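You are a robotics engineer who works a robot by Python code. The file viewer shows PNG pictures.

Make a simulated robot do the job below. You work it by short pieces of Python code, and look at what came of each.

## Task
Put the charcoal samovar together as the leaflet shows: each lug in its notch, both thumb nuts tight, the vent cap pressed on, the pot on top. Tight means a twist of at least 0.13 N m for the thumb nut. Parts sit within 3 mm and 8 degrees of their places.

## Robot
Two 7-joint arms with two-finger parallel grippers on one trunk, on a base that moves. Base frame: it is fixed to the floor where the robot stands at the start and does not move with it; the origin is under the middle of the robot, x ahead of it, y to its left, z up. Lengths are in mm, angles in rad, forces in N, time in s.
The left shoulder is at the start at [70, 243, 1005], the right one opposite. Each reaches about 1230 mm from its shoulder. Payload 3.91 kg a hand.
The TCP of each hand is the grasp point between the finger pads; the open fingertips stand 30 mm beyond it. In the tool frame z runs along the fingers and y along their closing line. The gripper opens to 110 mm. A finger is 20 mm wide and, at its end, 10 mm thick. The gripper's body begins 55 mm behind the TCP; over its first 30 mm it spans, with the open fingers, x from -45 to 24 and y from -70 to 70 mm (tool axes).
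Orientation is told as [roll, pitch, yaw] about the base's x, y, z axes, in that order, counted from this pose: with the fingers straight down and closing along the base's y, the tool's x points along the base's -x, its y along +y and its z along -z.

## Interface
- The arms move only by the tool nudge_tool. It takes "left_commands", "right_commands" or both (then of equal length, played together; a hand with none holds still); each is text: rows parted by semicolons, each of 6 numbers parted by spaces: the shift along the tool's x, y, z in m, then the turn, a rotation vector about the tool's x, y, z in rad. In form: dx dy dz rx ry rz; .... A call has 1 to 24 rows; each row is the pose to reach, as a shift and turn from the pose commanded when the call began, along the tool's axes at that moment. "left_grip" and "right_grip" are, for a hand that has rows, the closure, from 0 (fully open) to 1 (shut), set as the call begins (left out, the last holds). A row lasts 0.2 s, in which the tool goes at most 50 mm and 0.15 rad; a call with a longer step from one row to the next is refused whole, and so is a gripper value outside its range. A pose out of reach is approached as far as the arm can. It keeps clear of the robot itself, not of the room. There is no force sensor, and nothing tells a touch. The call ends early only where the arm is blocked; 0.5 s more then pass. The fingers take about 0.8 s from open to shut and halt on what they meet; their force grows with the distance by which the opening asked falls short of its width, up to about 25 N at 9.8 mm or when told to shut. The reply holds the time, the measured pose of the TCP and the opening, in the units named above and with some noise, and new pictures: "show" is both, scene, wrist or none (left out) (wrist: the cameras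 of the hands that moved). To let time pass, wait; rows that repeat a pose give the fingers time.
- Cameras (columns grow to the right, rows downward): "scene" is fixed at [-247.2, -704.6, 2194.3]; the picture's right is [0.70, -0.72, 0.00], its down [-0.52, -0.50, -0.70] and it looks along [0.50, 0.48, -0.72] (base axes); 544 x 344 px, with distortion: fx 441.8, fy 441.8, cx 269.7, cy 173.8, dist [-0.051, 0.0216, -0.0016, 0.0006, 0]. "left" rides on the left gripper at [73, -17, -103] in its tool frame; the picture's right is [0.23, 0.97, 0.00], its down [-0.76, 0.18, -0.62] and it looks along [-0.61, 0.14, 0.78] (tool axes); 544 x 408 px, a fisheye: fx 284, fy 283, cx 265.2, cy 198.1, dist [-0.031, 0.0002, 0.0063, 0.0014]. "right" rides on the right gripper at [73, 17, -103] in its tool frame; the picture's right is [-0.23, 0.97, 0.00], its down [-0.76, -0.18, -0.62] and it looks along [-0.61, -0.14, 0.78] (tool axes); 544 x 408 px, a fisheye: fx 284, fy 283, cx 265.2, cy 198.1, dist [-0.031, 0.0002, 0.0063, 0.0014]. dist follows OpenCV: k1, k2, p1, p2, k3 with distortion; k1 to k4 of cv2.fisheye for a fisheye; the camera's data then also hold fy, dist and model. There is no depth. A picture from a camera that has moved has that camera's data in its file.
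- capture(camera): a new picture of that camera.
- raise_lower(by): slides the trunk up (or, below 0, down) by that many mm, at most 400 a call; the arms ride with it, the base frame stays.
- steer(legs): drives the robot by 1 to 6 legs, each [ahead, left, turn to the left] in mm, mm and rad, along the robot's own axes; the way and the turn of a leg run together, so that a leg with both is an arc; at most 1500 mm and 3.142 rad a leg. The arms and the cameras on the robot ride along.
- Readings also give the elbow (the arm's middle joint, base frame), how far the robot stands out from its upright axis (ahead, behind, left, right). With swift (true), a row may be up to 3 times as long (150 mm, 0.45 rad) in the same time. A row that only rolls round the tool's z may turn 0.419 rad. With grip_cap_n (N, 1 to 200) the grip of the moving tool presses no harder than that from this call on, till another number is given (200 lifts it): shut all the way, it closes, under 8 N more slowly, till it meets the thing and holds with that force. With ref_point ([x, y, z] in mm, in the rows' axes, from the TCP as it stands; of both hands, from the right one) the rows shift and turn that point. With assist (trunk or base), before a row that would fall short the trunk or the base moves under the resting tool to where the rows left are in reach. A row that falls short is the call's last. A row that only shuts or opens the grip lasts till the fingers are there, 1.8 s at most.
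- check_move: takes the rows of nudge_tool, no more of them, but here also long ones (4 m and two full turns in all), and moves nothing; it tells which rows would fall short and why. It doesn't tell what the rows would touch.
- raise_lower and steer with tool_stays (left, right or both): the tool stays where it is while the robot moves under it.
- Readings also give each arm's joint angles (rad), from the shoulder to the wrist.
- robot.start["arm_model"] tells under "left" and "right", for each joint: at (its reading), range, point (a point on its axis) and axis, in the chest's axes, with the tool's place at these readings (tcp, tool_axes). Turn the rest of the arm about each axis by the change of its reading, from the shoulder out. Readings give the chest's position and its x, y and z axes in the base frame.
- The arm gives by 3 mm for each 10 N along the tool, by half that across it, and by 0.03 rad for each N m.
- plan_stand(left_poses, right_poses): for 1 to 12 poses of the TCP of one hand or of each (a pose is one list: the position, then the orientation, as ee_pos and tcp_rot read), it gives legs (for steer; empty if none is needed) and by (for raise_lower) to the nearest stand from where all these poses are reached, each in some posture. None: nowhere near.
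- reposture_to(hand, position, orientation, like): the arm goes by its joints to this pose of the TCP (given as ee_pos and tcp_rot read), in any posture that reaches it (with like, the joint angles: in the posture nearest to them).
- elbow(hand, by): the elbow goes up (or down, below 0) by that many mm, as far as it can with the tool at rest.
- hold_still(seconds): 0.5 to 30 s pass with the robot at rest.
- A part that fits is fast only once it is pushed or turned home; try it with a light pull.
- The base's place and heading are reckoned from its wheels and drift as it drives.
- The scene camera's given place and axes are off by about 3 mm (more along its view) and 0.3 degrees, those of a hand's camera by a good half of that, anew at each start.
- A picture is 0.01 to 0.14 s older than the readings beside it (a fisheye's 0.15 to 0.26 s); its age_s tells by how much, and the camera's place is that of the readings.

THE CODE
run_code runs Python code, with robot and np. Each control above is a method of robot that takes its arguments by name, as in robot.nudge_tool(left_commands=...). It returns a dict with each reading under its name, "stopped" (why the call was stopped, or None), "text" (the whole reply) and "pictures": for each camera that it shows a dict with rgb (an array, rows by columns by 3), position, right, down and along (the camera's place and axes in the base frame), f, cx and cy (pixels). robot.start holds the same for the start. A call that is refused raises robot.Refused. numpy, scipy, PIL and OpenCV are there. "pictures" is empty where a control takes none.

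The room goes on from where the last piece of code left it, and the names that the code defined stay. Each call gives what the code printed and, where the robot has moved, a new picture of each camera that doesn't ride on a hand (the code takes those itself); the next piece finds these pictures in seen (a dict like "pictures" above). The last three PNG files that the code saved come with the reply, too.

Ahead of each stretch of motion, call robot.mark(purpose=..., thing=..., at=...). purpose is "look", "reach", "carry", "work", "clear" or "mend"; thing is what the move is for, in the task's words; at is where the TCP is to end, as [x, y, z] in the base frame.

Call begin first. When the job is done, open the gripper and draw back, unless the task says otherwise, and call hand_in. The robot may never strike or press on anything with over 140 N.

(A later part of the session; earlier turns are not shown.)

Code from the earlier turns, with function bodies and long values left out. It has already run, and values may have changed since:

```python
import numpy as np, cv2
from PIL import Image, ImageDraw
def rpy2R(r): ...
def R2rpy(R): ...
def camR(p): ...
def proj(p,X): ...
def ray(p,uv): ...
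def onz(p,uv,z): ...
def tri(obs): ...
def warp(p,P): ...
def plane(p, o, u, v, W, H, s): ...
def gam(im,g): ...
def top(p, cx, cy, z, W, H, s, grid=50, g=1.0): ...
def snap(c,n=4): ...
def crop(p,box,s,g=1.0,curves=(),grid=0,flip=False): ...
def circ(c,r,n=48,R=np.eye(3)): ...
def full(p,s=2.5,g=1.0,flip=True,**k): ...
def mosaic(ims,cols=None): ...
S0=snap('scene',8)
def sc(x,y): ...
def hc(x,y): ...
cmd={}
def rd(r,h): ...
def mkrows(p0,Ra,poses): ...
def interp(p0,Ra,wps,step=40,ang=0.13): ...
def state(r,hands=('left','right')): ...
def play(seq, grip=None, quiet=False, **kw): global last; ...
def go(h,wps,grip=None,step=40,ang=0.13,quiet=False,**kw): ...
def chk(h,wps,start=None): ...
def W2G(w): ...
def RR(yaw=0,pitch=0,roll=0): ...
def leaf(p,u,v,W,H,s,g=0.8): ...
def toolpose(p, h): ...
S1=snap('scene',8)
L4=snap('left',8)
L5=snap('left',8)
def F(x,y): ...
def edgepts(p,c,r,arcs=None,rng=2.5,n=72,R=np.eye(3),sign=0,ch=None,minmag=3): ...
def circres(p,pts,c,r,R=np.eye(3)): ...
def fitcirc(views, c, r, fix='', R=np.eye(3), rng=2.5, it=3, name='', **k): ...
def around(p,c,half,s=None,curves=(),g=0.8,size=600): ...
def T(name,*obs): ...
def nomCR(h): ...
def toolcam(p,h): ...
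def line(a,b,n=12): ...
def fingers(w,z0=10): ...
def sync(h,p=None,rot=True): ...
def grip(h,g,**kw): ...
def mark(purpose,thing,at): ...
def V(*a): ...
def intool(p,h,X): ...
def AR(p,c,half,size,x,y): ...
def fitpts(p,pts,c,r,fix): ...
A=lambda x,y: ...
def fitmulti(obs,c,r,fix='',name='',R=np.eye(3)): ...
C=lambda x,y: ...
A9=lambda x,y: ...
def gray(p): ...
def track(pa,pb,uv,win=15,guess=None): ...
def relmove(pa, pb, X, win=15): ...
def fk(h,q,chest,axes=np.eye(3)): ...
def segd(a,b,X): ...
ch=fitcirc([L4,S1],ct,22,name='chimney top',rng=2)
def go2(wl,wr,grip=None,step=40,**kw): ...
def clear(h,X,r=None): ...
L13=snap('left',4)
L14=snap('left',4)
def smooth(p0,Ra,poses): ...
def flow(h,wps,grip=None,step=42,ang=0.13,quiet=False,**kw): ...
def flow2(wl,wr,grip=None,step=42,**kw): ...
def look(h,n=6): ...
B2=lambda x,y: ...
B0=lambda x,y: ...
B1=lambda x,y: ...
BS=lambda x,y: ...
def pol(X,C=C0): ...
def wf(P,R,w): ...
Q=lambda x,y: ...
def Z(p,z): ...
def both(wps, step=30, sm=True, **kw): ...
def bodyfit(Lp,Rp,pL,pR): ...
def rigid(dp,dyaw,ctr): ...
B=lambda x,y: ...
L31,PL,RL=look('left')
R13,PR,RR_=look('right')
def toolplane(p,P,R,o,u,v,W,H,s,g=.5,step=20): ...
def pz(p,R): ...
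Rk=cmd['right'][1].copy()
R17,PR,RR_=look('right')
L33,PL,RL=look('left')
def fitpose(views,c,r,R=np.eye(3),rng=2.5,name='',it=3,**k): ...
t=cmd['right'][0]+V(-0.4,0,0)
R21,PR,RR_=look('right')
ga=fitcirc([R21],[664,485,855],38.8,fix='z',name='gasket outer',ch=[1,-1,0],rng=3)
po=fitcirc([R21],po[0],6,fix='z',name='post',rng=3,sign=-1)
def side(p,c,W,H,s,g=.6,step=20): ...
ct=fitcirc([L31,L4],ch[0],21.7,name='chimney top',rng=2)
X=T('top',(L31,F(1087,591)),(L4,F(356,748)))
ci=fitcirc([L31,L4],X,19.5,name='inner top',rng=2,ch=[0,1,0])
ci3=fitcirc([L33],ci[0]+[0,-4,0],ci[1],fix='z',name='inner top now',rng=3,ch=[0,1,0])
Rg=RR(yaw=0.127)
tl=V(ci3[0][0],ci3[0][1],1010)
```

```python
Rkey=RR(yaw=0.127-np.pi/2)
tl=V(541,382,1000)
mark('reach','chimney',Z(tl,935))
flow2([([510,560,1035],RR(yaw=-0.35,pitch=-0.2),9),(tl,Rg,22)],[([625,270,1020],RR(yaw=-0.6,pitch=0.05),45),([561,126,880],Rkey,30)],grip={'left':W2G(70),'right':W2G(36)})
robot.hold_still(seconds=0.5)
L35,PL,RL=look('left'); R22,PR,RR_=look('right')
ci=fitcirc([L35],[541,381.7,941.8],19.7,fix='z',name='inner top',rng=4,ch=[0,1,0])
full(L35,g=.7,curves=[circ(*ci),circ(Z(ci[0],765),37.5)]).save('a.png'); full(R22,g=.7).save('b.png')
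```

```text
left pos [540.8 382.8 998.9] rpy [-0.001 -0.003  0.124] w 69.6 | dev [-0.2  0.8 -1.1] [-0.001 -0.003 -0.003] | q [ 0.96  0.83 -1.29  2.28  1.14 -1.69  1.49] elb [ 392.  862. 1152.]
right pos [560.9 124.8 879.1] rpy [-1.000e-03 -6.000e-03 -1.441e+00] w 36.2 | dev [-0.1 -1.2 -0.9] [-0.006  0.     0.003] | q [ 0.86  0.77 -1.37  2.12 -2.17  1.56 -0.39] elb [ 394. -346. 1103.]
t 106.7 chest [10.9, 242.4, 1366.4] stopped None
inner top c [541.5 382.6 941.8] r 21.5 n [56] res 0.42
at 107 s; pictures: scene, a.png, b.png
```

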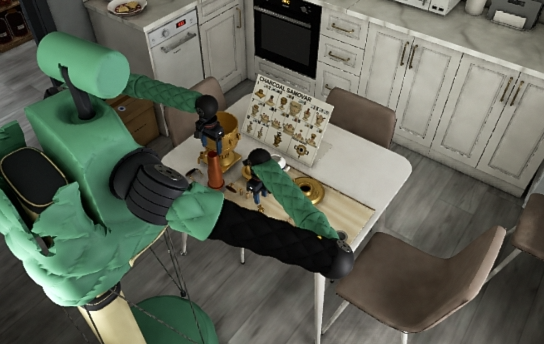

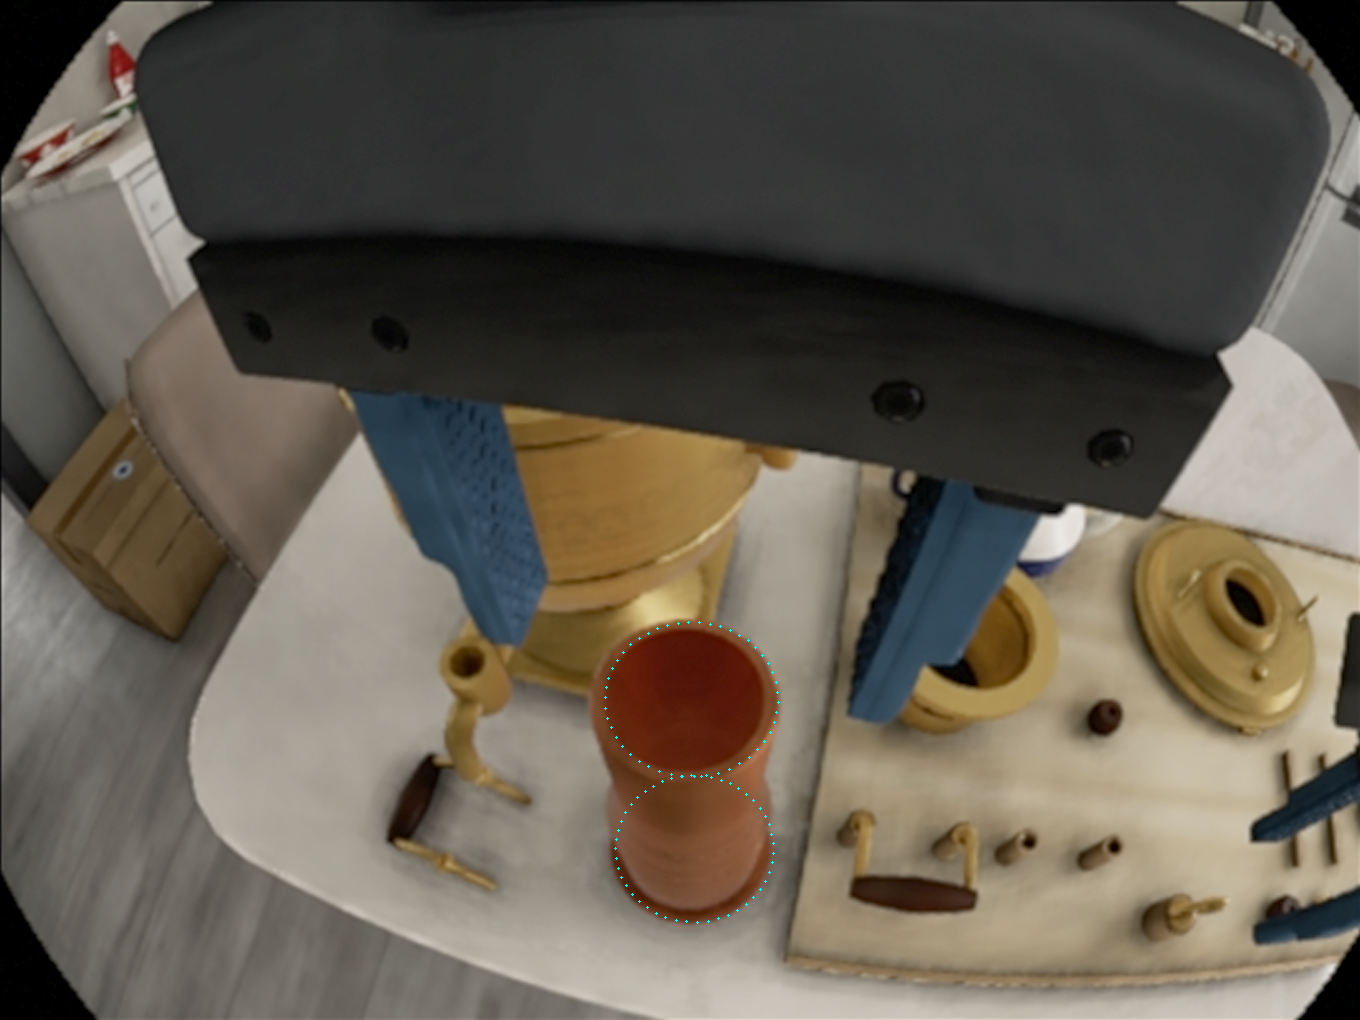

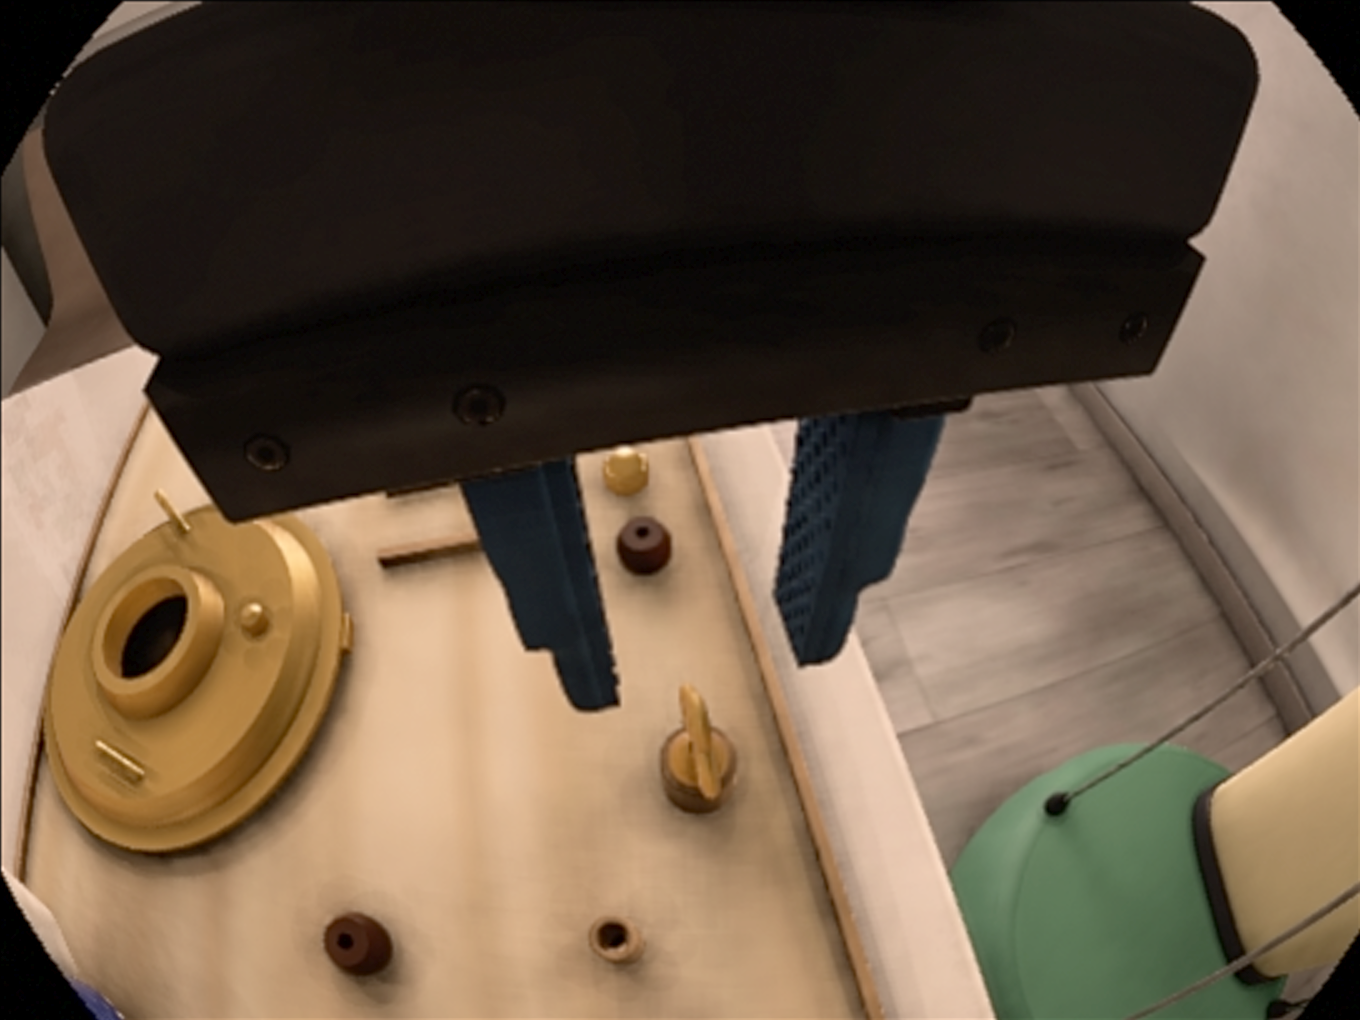

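```python
co=fitmulti([(L35,[F(591,700),F(779,700),F(685,621),F(685,781),F(617,648),F(752,645)])],[541,383,941.5],22.5,'z','outer')
co=fitcirc([(L35,[(270,110)])],co[0],co[1],fix='z',name='outer',rng=2)
fl=fitcirc([(L35,[(85,290)])],Z(co[0],766),37.5,fix='z',name='flange',rng=2.5,sign=1)
ot=intool(L35,'left',co[0]); print(ot)
t=cmd['left'][0]+Rg@V(ot[0],ot[1]-0.8,0)
flow('left',[(Z(t,975),Rg,15),(Z(t,930),Rg,14)],grip=W2G(62))
L36,PL,RL=look('left',4)
co2=fitcirc([(L36,[(300,70),(120,250)])],co[0],co[1],fix='r',name='outer',rng=3); print(intool(L36,'left',co2[0]))
grip('left',1)
L37,PL,RL=look('left',4)
full(L37,g=.7,curves=[circ(*co2),circ(*fl)]).save('a.png')
```

```text
outer [540.7 383.7 941.5  22.7] [-1.3 -0.8  0.5  0.9  0.1  0.1]
outer c [540.4 383.8 941.5] r 23.1 n [39] res 0.18
flange c [540.4 384.3 766. ] r 37.8 n [39] res 0.10
[ 2.24119736  2.32849735 58.15361349]
left pos [539.4 383.3 929.4] rpy [ 0.003 -0.002  0.123] w 61.4 | dev [ 0.8  0.1 -0.6] [ 0.003 -0.002 -0.004] | q [ 0.88  0.82 -1.34  2.22  1.02 -1.61  1.45] elb [ 376.  861. 1123.]
t 108.9 chest [10.8, 242.3, 1366.4] stopped None
outer c [538.8 383.8 941.6] r 23.1 n [21] res 0.26
[  0.55506824   1.23030464 -13.36246891]
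left pos [539.6 383.8 929.2] rpy [0.    0.001 0.126] w 47.8 | dev [ 1.   0.6 -0.8] [-0.     0.001 -0.001] | q [ 0.89  0.83 -1.35  2.22  1.03 -1.6   1.45] elb [ 380.  861. 1122.]
t 110.4 chest [12.4, 244.3, 1365.7] stopped None
at 110 s; pictures: scene, a.png
```

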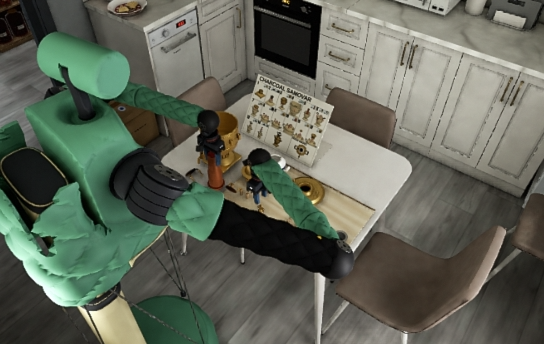

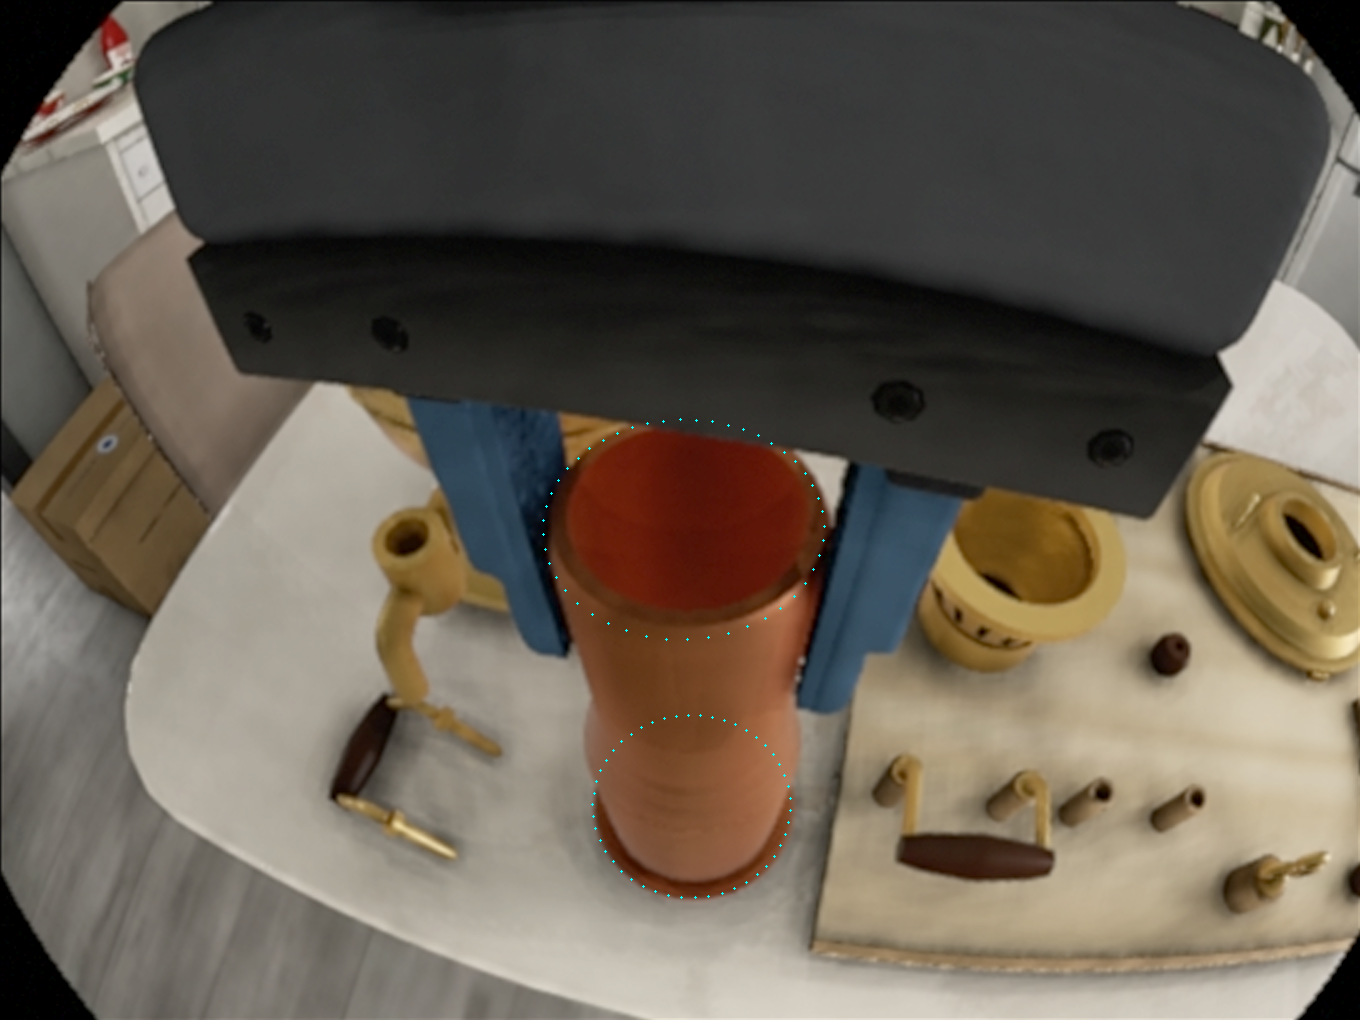

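```python
t=cmd['left'][0].copy()
mark('carry','chimney',[663,484,1025])
flow('left',[(Z(t,950),Rg,10),(Z(t,1150),Rg,32),(V(555,393,1185),Rg,25),(V(650,474,1185),Rg,25),(V(662.5,483.5,1160),Rg,16),(V(662.5,483.5,1085),Rg,18)])
robot.hold_still(seconds=0.5)
L38,PL,RL=look('left')
full(L38,g=.6).save('a.png')
around(L38,[663,484,870],70,size=1000,g=.5,curves=[circ([664,484,855],38.8),circ(PL+RL@V(0,1,163),37.8)]).save('b.png')
```

```text
left pos [ 662.1  483.9 1083.1] rpy [0.    0.004 0.123] w 47.3 | dev [-0.4  0.4 -1.9] [-0.     0.004 -0.004] | q [ 1.19  0.95 -1.29  2.09  1.36 -1.65  1.21] elb [ 386.  906. 1249.]
t 116.1 chest [11.7, 244.2, 1367.0] stopped None
at 117 s; pictures: scene, a.png, b.png
```

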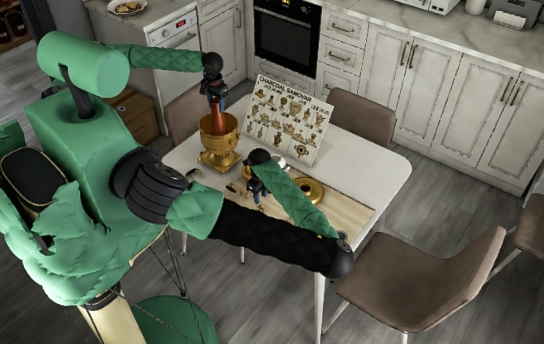

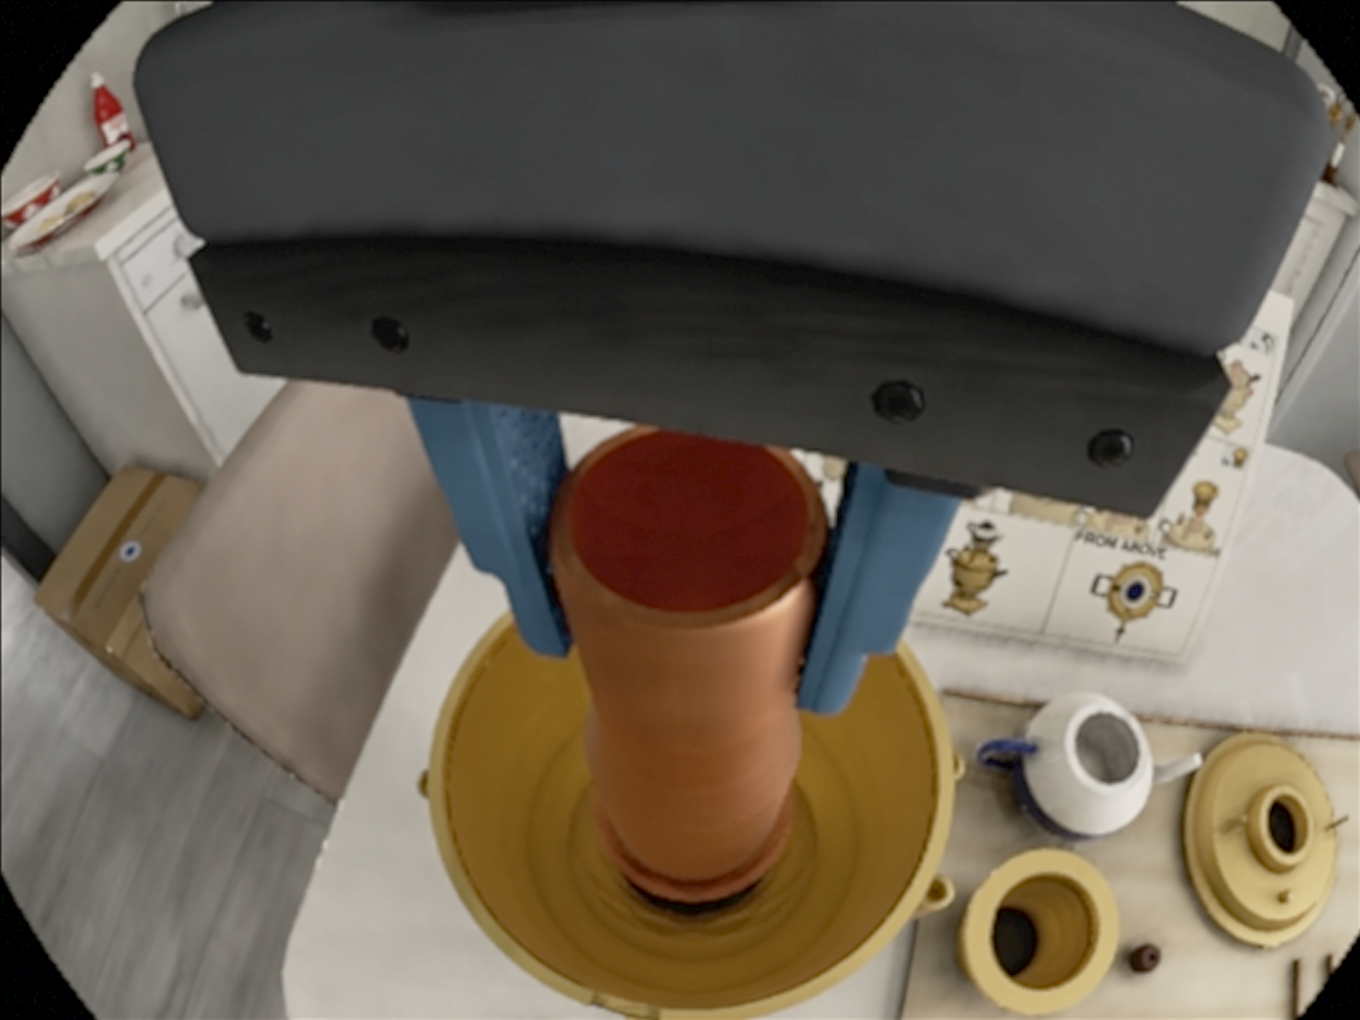

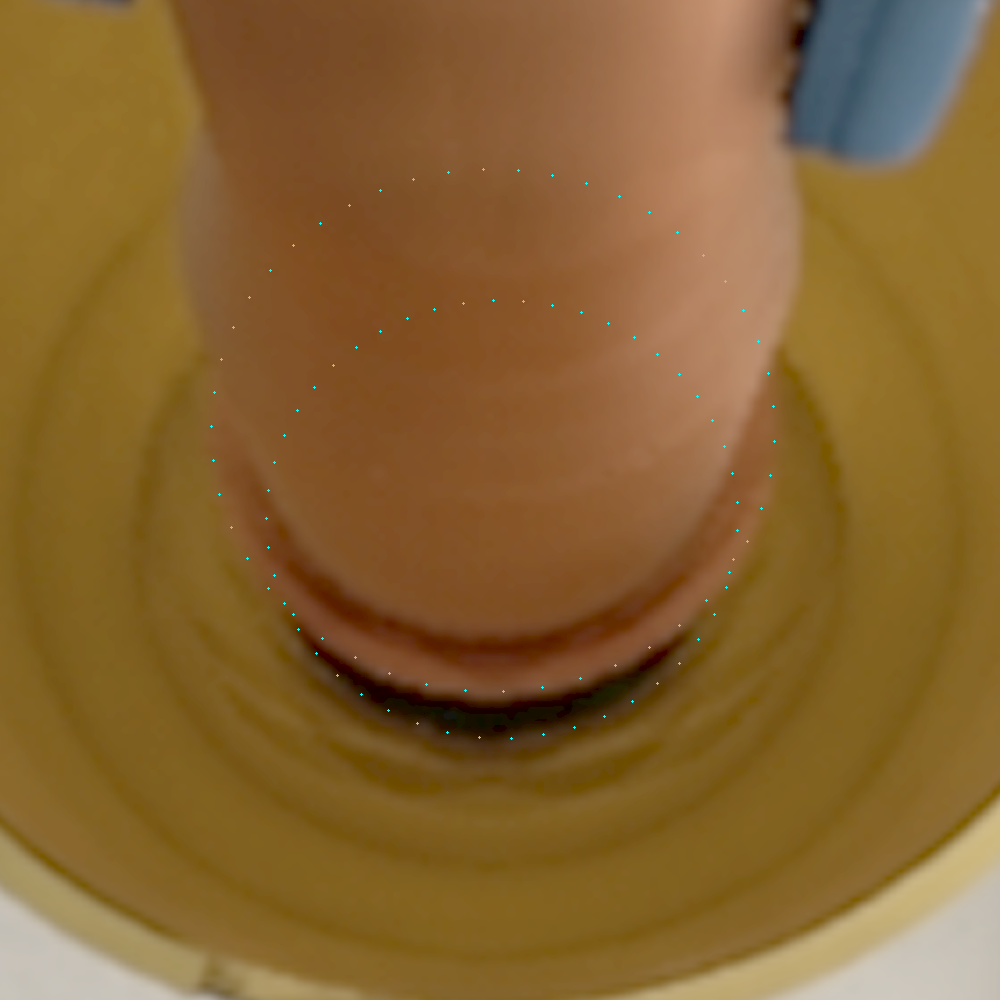

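```python
def chim(p):
    P,R=toolpose(p,'left')
    f=fitcirc([(p,[(95,285)])],P+R@V(0.5,1,163.5),37.8,fix='zr',name='flange',rng=2.5,ch=[0,1,-2] if p is not L37 else [1,1,1])
    print('  flange in tool',np.round(intool(p,'left',f[0]),1)); return f
f37=chim(L37); f38=chim(L38)
rimp=fitcirc([(L38,[(50,170),(205,320)])],[663,484,971],86.3,fix='r',name='rim',rng=4)
rimi=fitcirc([(L38,[(50,170),(205,320)])],rimp[0],80.5,fix='z',name='rim in',rng=1.5,sign=1)
gk=fitcirc([(L38,[(150,235)])],[664,484,855],39.3,fix='zr',name='gasket',rng=2.5,sign=1)
fo=fitcirc([(L38,[(80,290)])],Z(rimp[0],848),58,fix='z',name='floor ring',rng=2.5,sign=1,minmag=1.5)
around(L38,[663,484,870],70,size=1000,g=.5,curves=[circ(*gk),circ(*f38),circ(*fo)]).save('b.png')
```

```text
flange c [540.  383.6 765.1] r 37.8 n [38] res 0.20
  flange in tool [  0.3   1.2 163.5]
flange c [661.  484.5 921.2] r 37.8 n [24] res 0.25
  flange in tool [  0.7   1.1 163.5]
rim c [662.6 485.8 973.4] r 86.3 n [43] res 0.11
rim in c [662.7 485.8 973.4] r 81.2 n [43] res 0.10
gasket c [664.1 485.4 855. ] r 39.3 n [14] res 0.28
floor ring c [662.4 485.5 848. ] r 60.7 n [41] res 0.10
at 117 s; pictures: b.png
```

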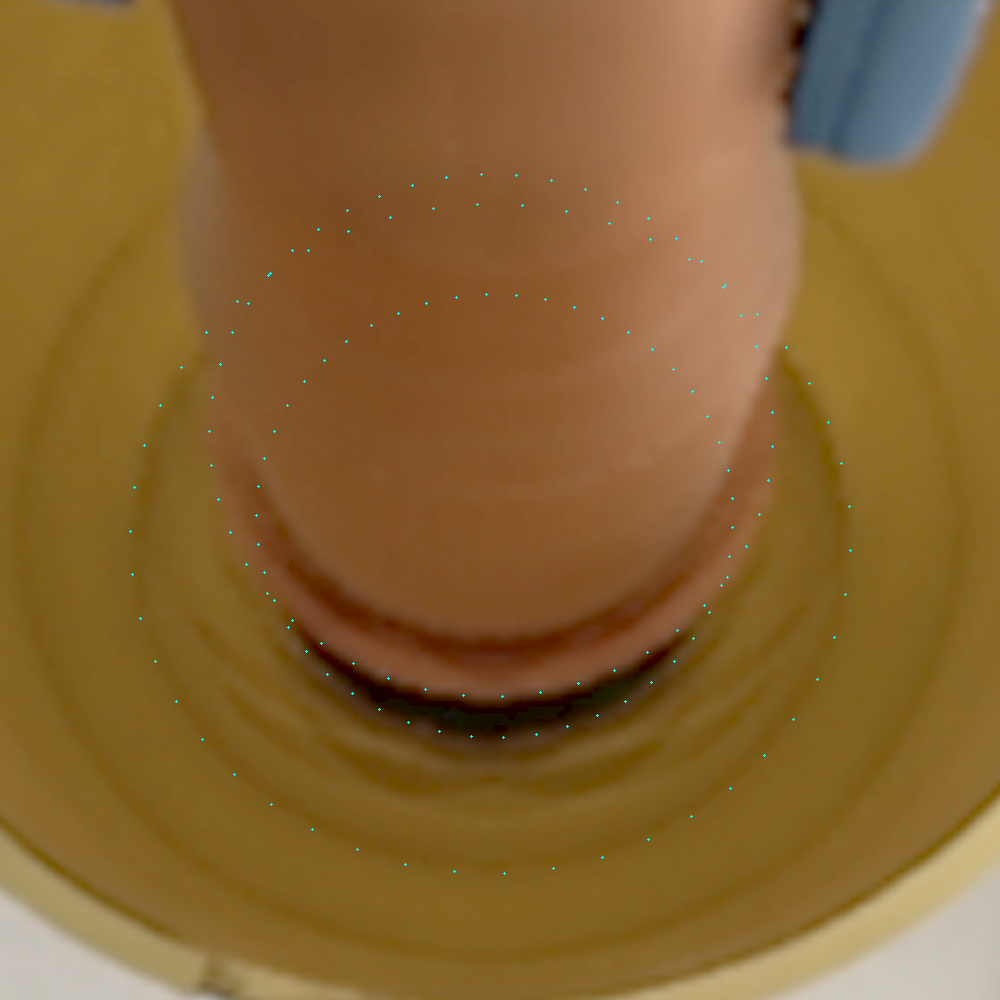

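```python
t=cmd['left'][0]+V(1.9,1.1,0)
flow('left',[(Z(t,1075),Rg,6),(Z(t,1044),Rg,10)])
L39,PL,RL=look('left')
f=chim(L39)
rimp=fitcirc([(L39,[(60,150),(225,310)])],rimp[0],86.3,fix='r',name='rim',rng=3)
fo=fitcirc([(L39,[(80,290)])],Z(rimp[0],848),60.7,fix='z',name='floor ring',rng=2.5,sign=1,minmag=1.5)
```

```text
left pos [ 664.7  485.5 1043.9] rpy [-0.001  0.003  0.125] w 47.3 | dev [ 0.3  0.9 -0.1] [-0.001  0.003 -0.002] | q [ 1.14  0.95 -1.31  2.06  1.3  -1.6   1.2 ] elb [ 385.  905. 1232.]
t 118.3 chest [11.7, 244.2, 1367.0] stopped None
flange c [663.  484.  880.2] r 37.8 n [22] res 0.39
  flange in tool [  2.3   0.8 163.5]
rim c [664.5 485.5 972.4] r 86.3 n [32] res 0.10
floor ring c [663.8 485.4 848. ] r 60.1 n [34] res 0.11
at 118 s; pictures: scene
```

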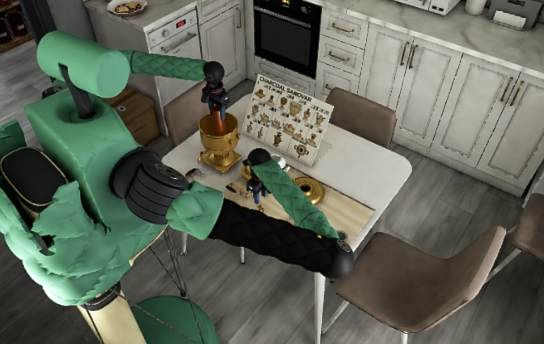

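```python
ims=[]
for p in (L38,L39):
    q=toolcam(p,'left'); ims.append(around(q,[0,0,163],55,size=750,g=.45,curves=[circ([0.5,1.1,163.5],37.8)]))
mosaic(ims).save('a.png')
print(PL+RL@V(0.5,1.1,163.5))
```

```text
[664.6746221  484.50050788 880.17312068]
at 118 s; pictures: a.png
```

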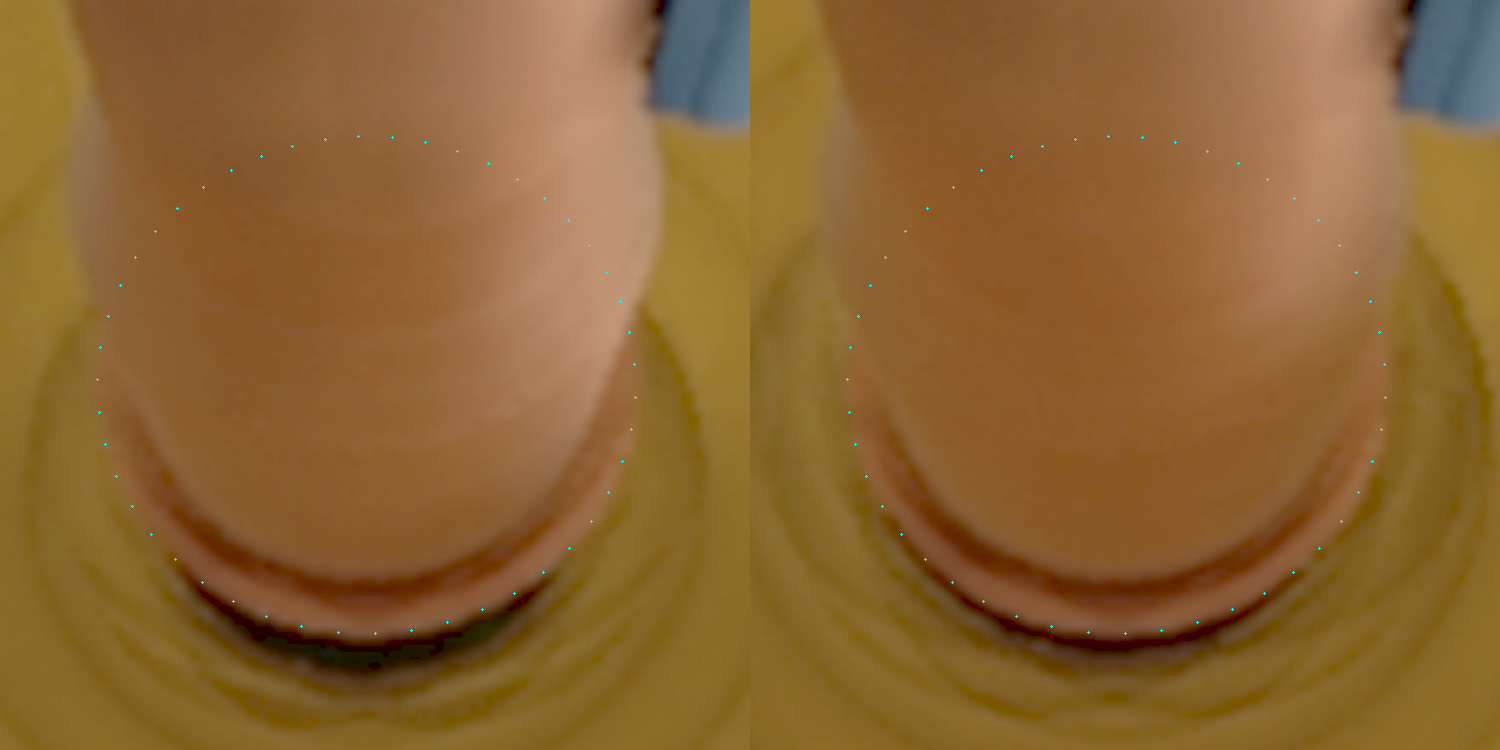

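```python
t=cmd['left'][0]+V(0,1.0,0)
go('left',[(Z(t,1042),Rg,2),(Z(t,1020),Rg,3.7),(Z(t,1020),Rg)])
L40,PL,RL=look('left')
print(PL+RL@V(0.5,1.1,163.5))
rimp=fitcirc([(L40,[(60,150),(225,310)])],rimp[0],86.3,fix='r',name='rim',rng=3)
q=toolcam(L40,'left'); around(q,[0,0,163],55,size=750,g=.45,curves=[circ([0.5,1.1,163.5],37.8)]).save('a.png')
```

```text
left pos [ 664.8  485.7 1019.7] rpy [-0.001  0.001  0.125] w 47.3 | dev [ 0.4  0.1 -0.3] [-0.001  0.001 -0.002] | q [ 1.11  0.94 -1.32  2.05  1.27 -1.58  1.19] elb [ 380.  904. 1221.]
t 120.2 chest [11.4, 244.2, 1367.1] stopped None
[663.38607744 487.23033359 856.88005076]
rim c [662.9 486.7 973.2] r 86.3 n [33] res 0.14
at 120 s; pictures: scene, a.png
```

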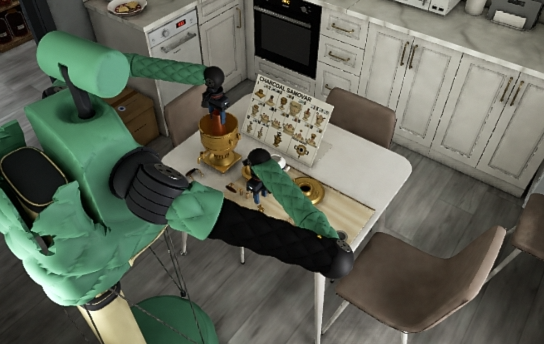

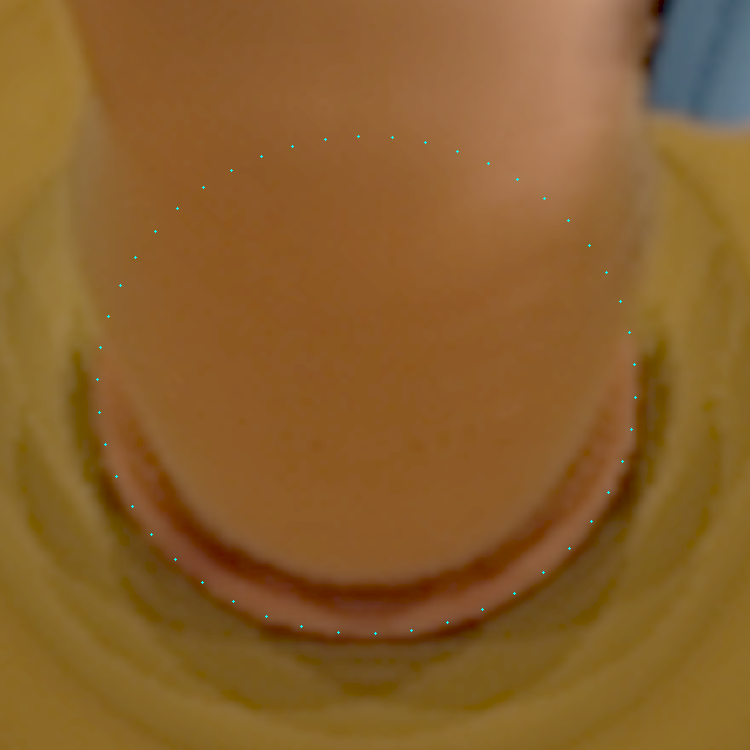

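```python
go('left',[(Z(t,1015),Rg,2.5),(Z(t,1015),Rg)])
L41,PL,RL=look('left')
print(PL+RL@V(0.5,1.1,163.5))
r2=fitcirc([(L41,[(60,150),(225,310)])],rimp[0],86.3,fix='r',name='rim',rng=3)
print('descent',intool(L40,'left',rimp[0])-intool(L41,'left',r2[0]))
mosaic([around(toolcam(p,'left'),[0,0,20],110,size=750,g=.6) for p in (L40,L41)]).save('a.png')
```

```text
left pos [ 664.9  485.4 1019.6] rpy [0.002 0.004 0.126] w 47.3 | dev [ 0.5 -0.2  4.6] [ 0.001  0.004 -0.001] | q [ 1.13  0.95 -1.34  2.05  1.28 -1.57  1.19] elb [ 383.  904. 1223.]
t 121.2 chest [9.7, 243.4, 1362.6] stopped None
[663.30176724 487.21444581 856.78149414]
rim c [662.9 486.6 973.6] r 86.3 n [32] res 0.09
descent [ 0.0298996  -0.13396812  0.55782451]
at 121 s; pictures: scene, a.png
```

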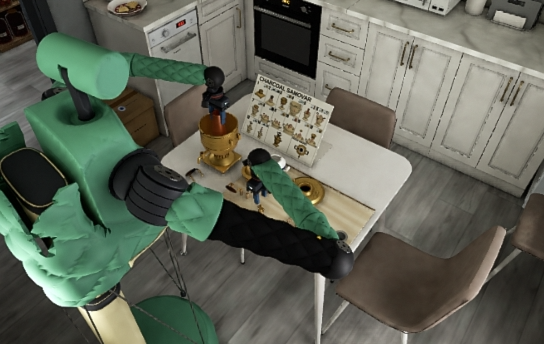

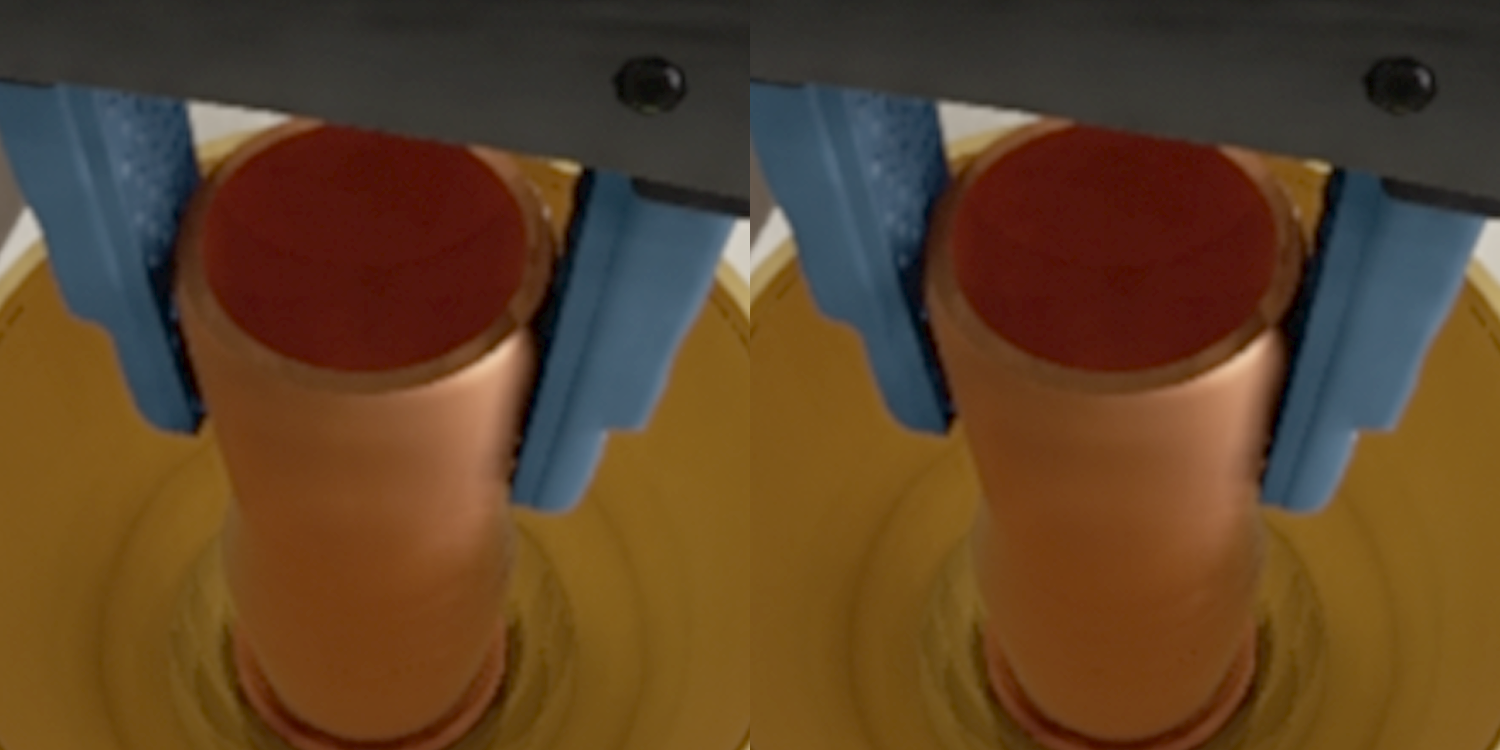

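```python
mark('clear','chimney',Z(t,1085))
go('left',[(Z(t,1019),Rg,4)],quiet=True)
play({'left':[cmd['left']]*2},{'left':W2G(70)},quiet=True)
flow('left',[(Z(t,1090),Rg,25)])
L42,PL,RL=look('left')
cht=fitcirc([(L42,[(270,110)])],[663,486,1033],23.1,fix='z',name='chimney top',rng=3)
rimp=fitcirc([(L42,[(50,170),(205,320)])],rimp[0],86.3,fix='r',name='rim',rng=3)
mosaic([around(L37,[510,500,765],55,size=750,g=.6),around(L35,[510,500,765],45,size=750,g=.6),around(L37,[565,285,795],50,size=750,g=.6),around(R17,[565,285,795],40,size=750,g=.6)],2).save('a.png')
mosaic([around(R22,[560,125,795],40,size=500,g=.6),around(L37,[560,125,795],30,size=500,g=.6),around(R17,[560,125,795],22,size=500,g=.6),around(L33,[560,125,795],20,size=500,g=.6),around(R13,[560,125,795],40,size=500,g=.6),around(L14,[560,125,795],55,size=500,g=.6)],3).save('b.png')
```

```text
left pos [ 662.7  487.  1089.2] rpy [-0.004  0.     0.123] w 70.1 | dev [-1.7  1.4 -0.8] [-0.004 -0.    -0.004] | q [ 1.19  0.96 -1.28  2.09  1.37 -1.65  1.21] elb [ 387.  910. 1249.]
t 124.0 chest [11.1, 243.7, 1363.4] stopped None
chimney top c [ 663.6  484.8 1033. ] r 22.2 n [34] res 0.39
rim c [664.3 486.2 974.2] r 86.3 n [39] res 0.10
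at 124 s; pictures: scene, a.png, b.png
```

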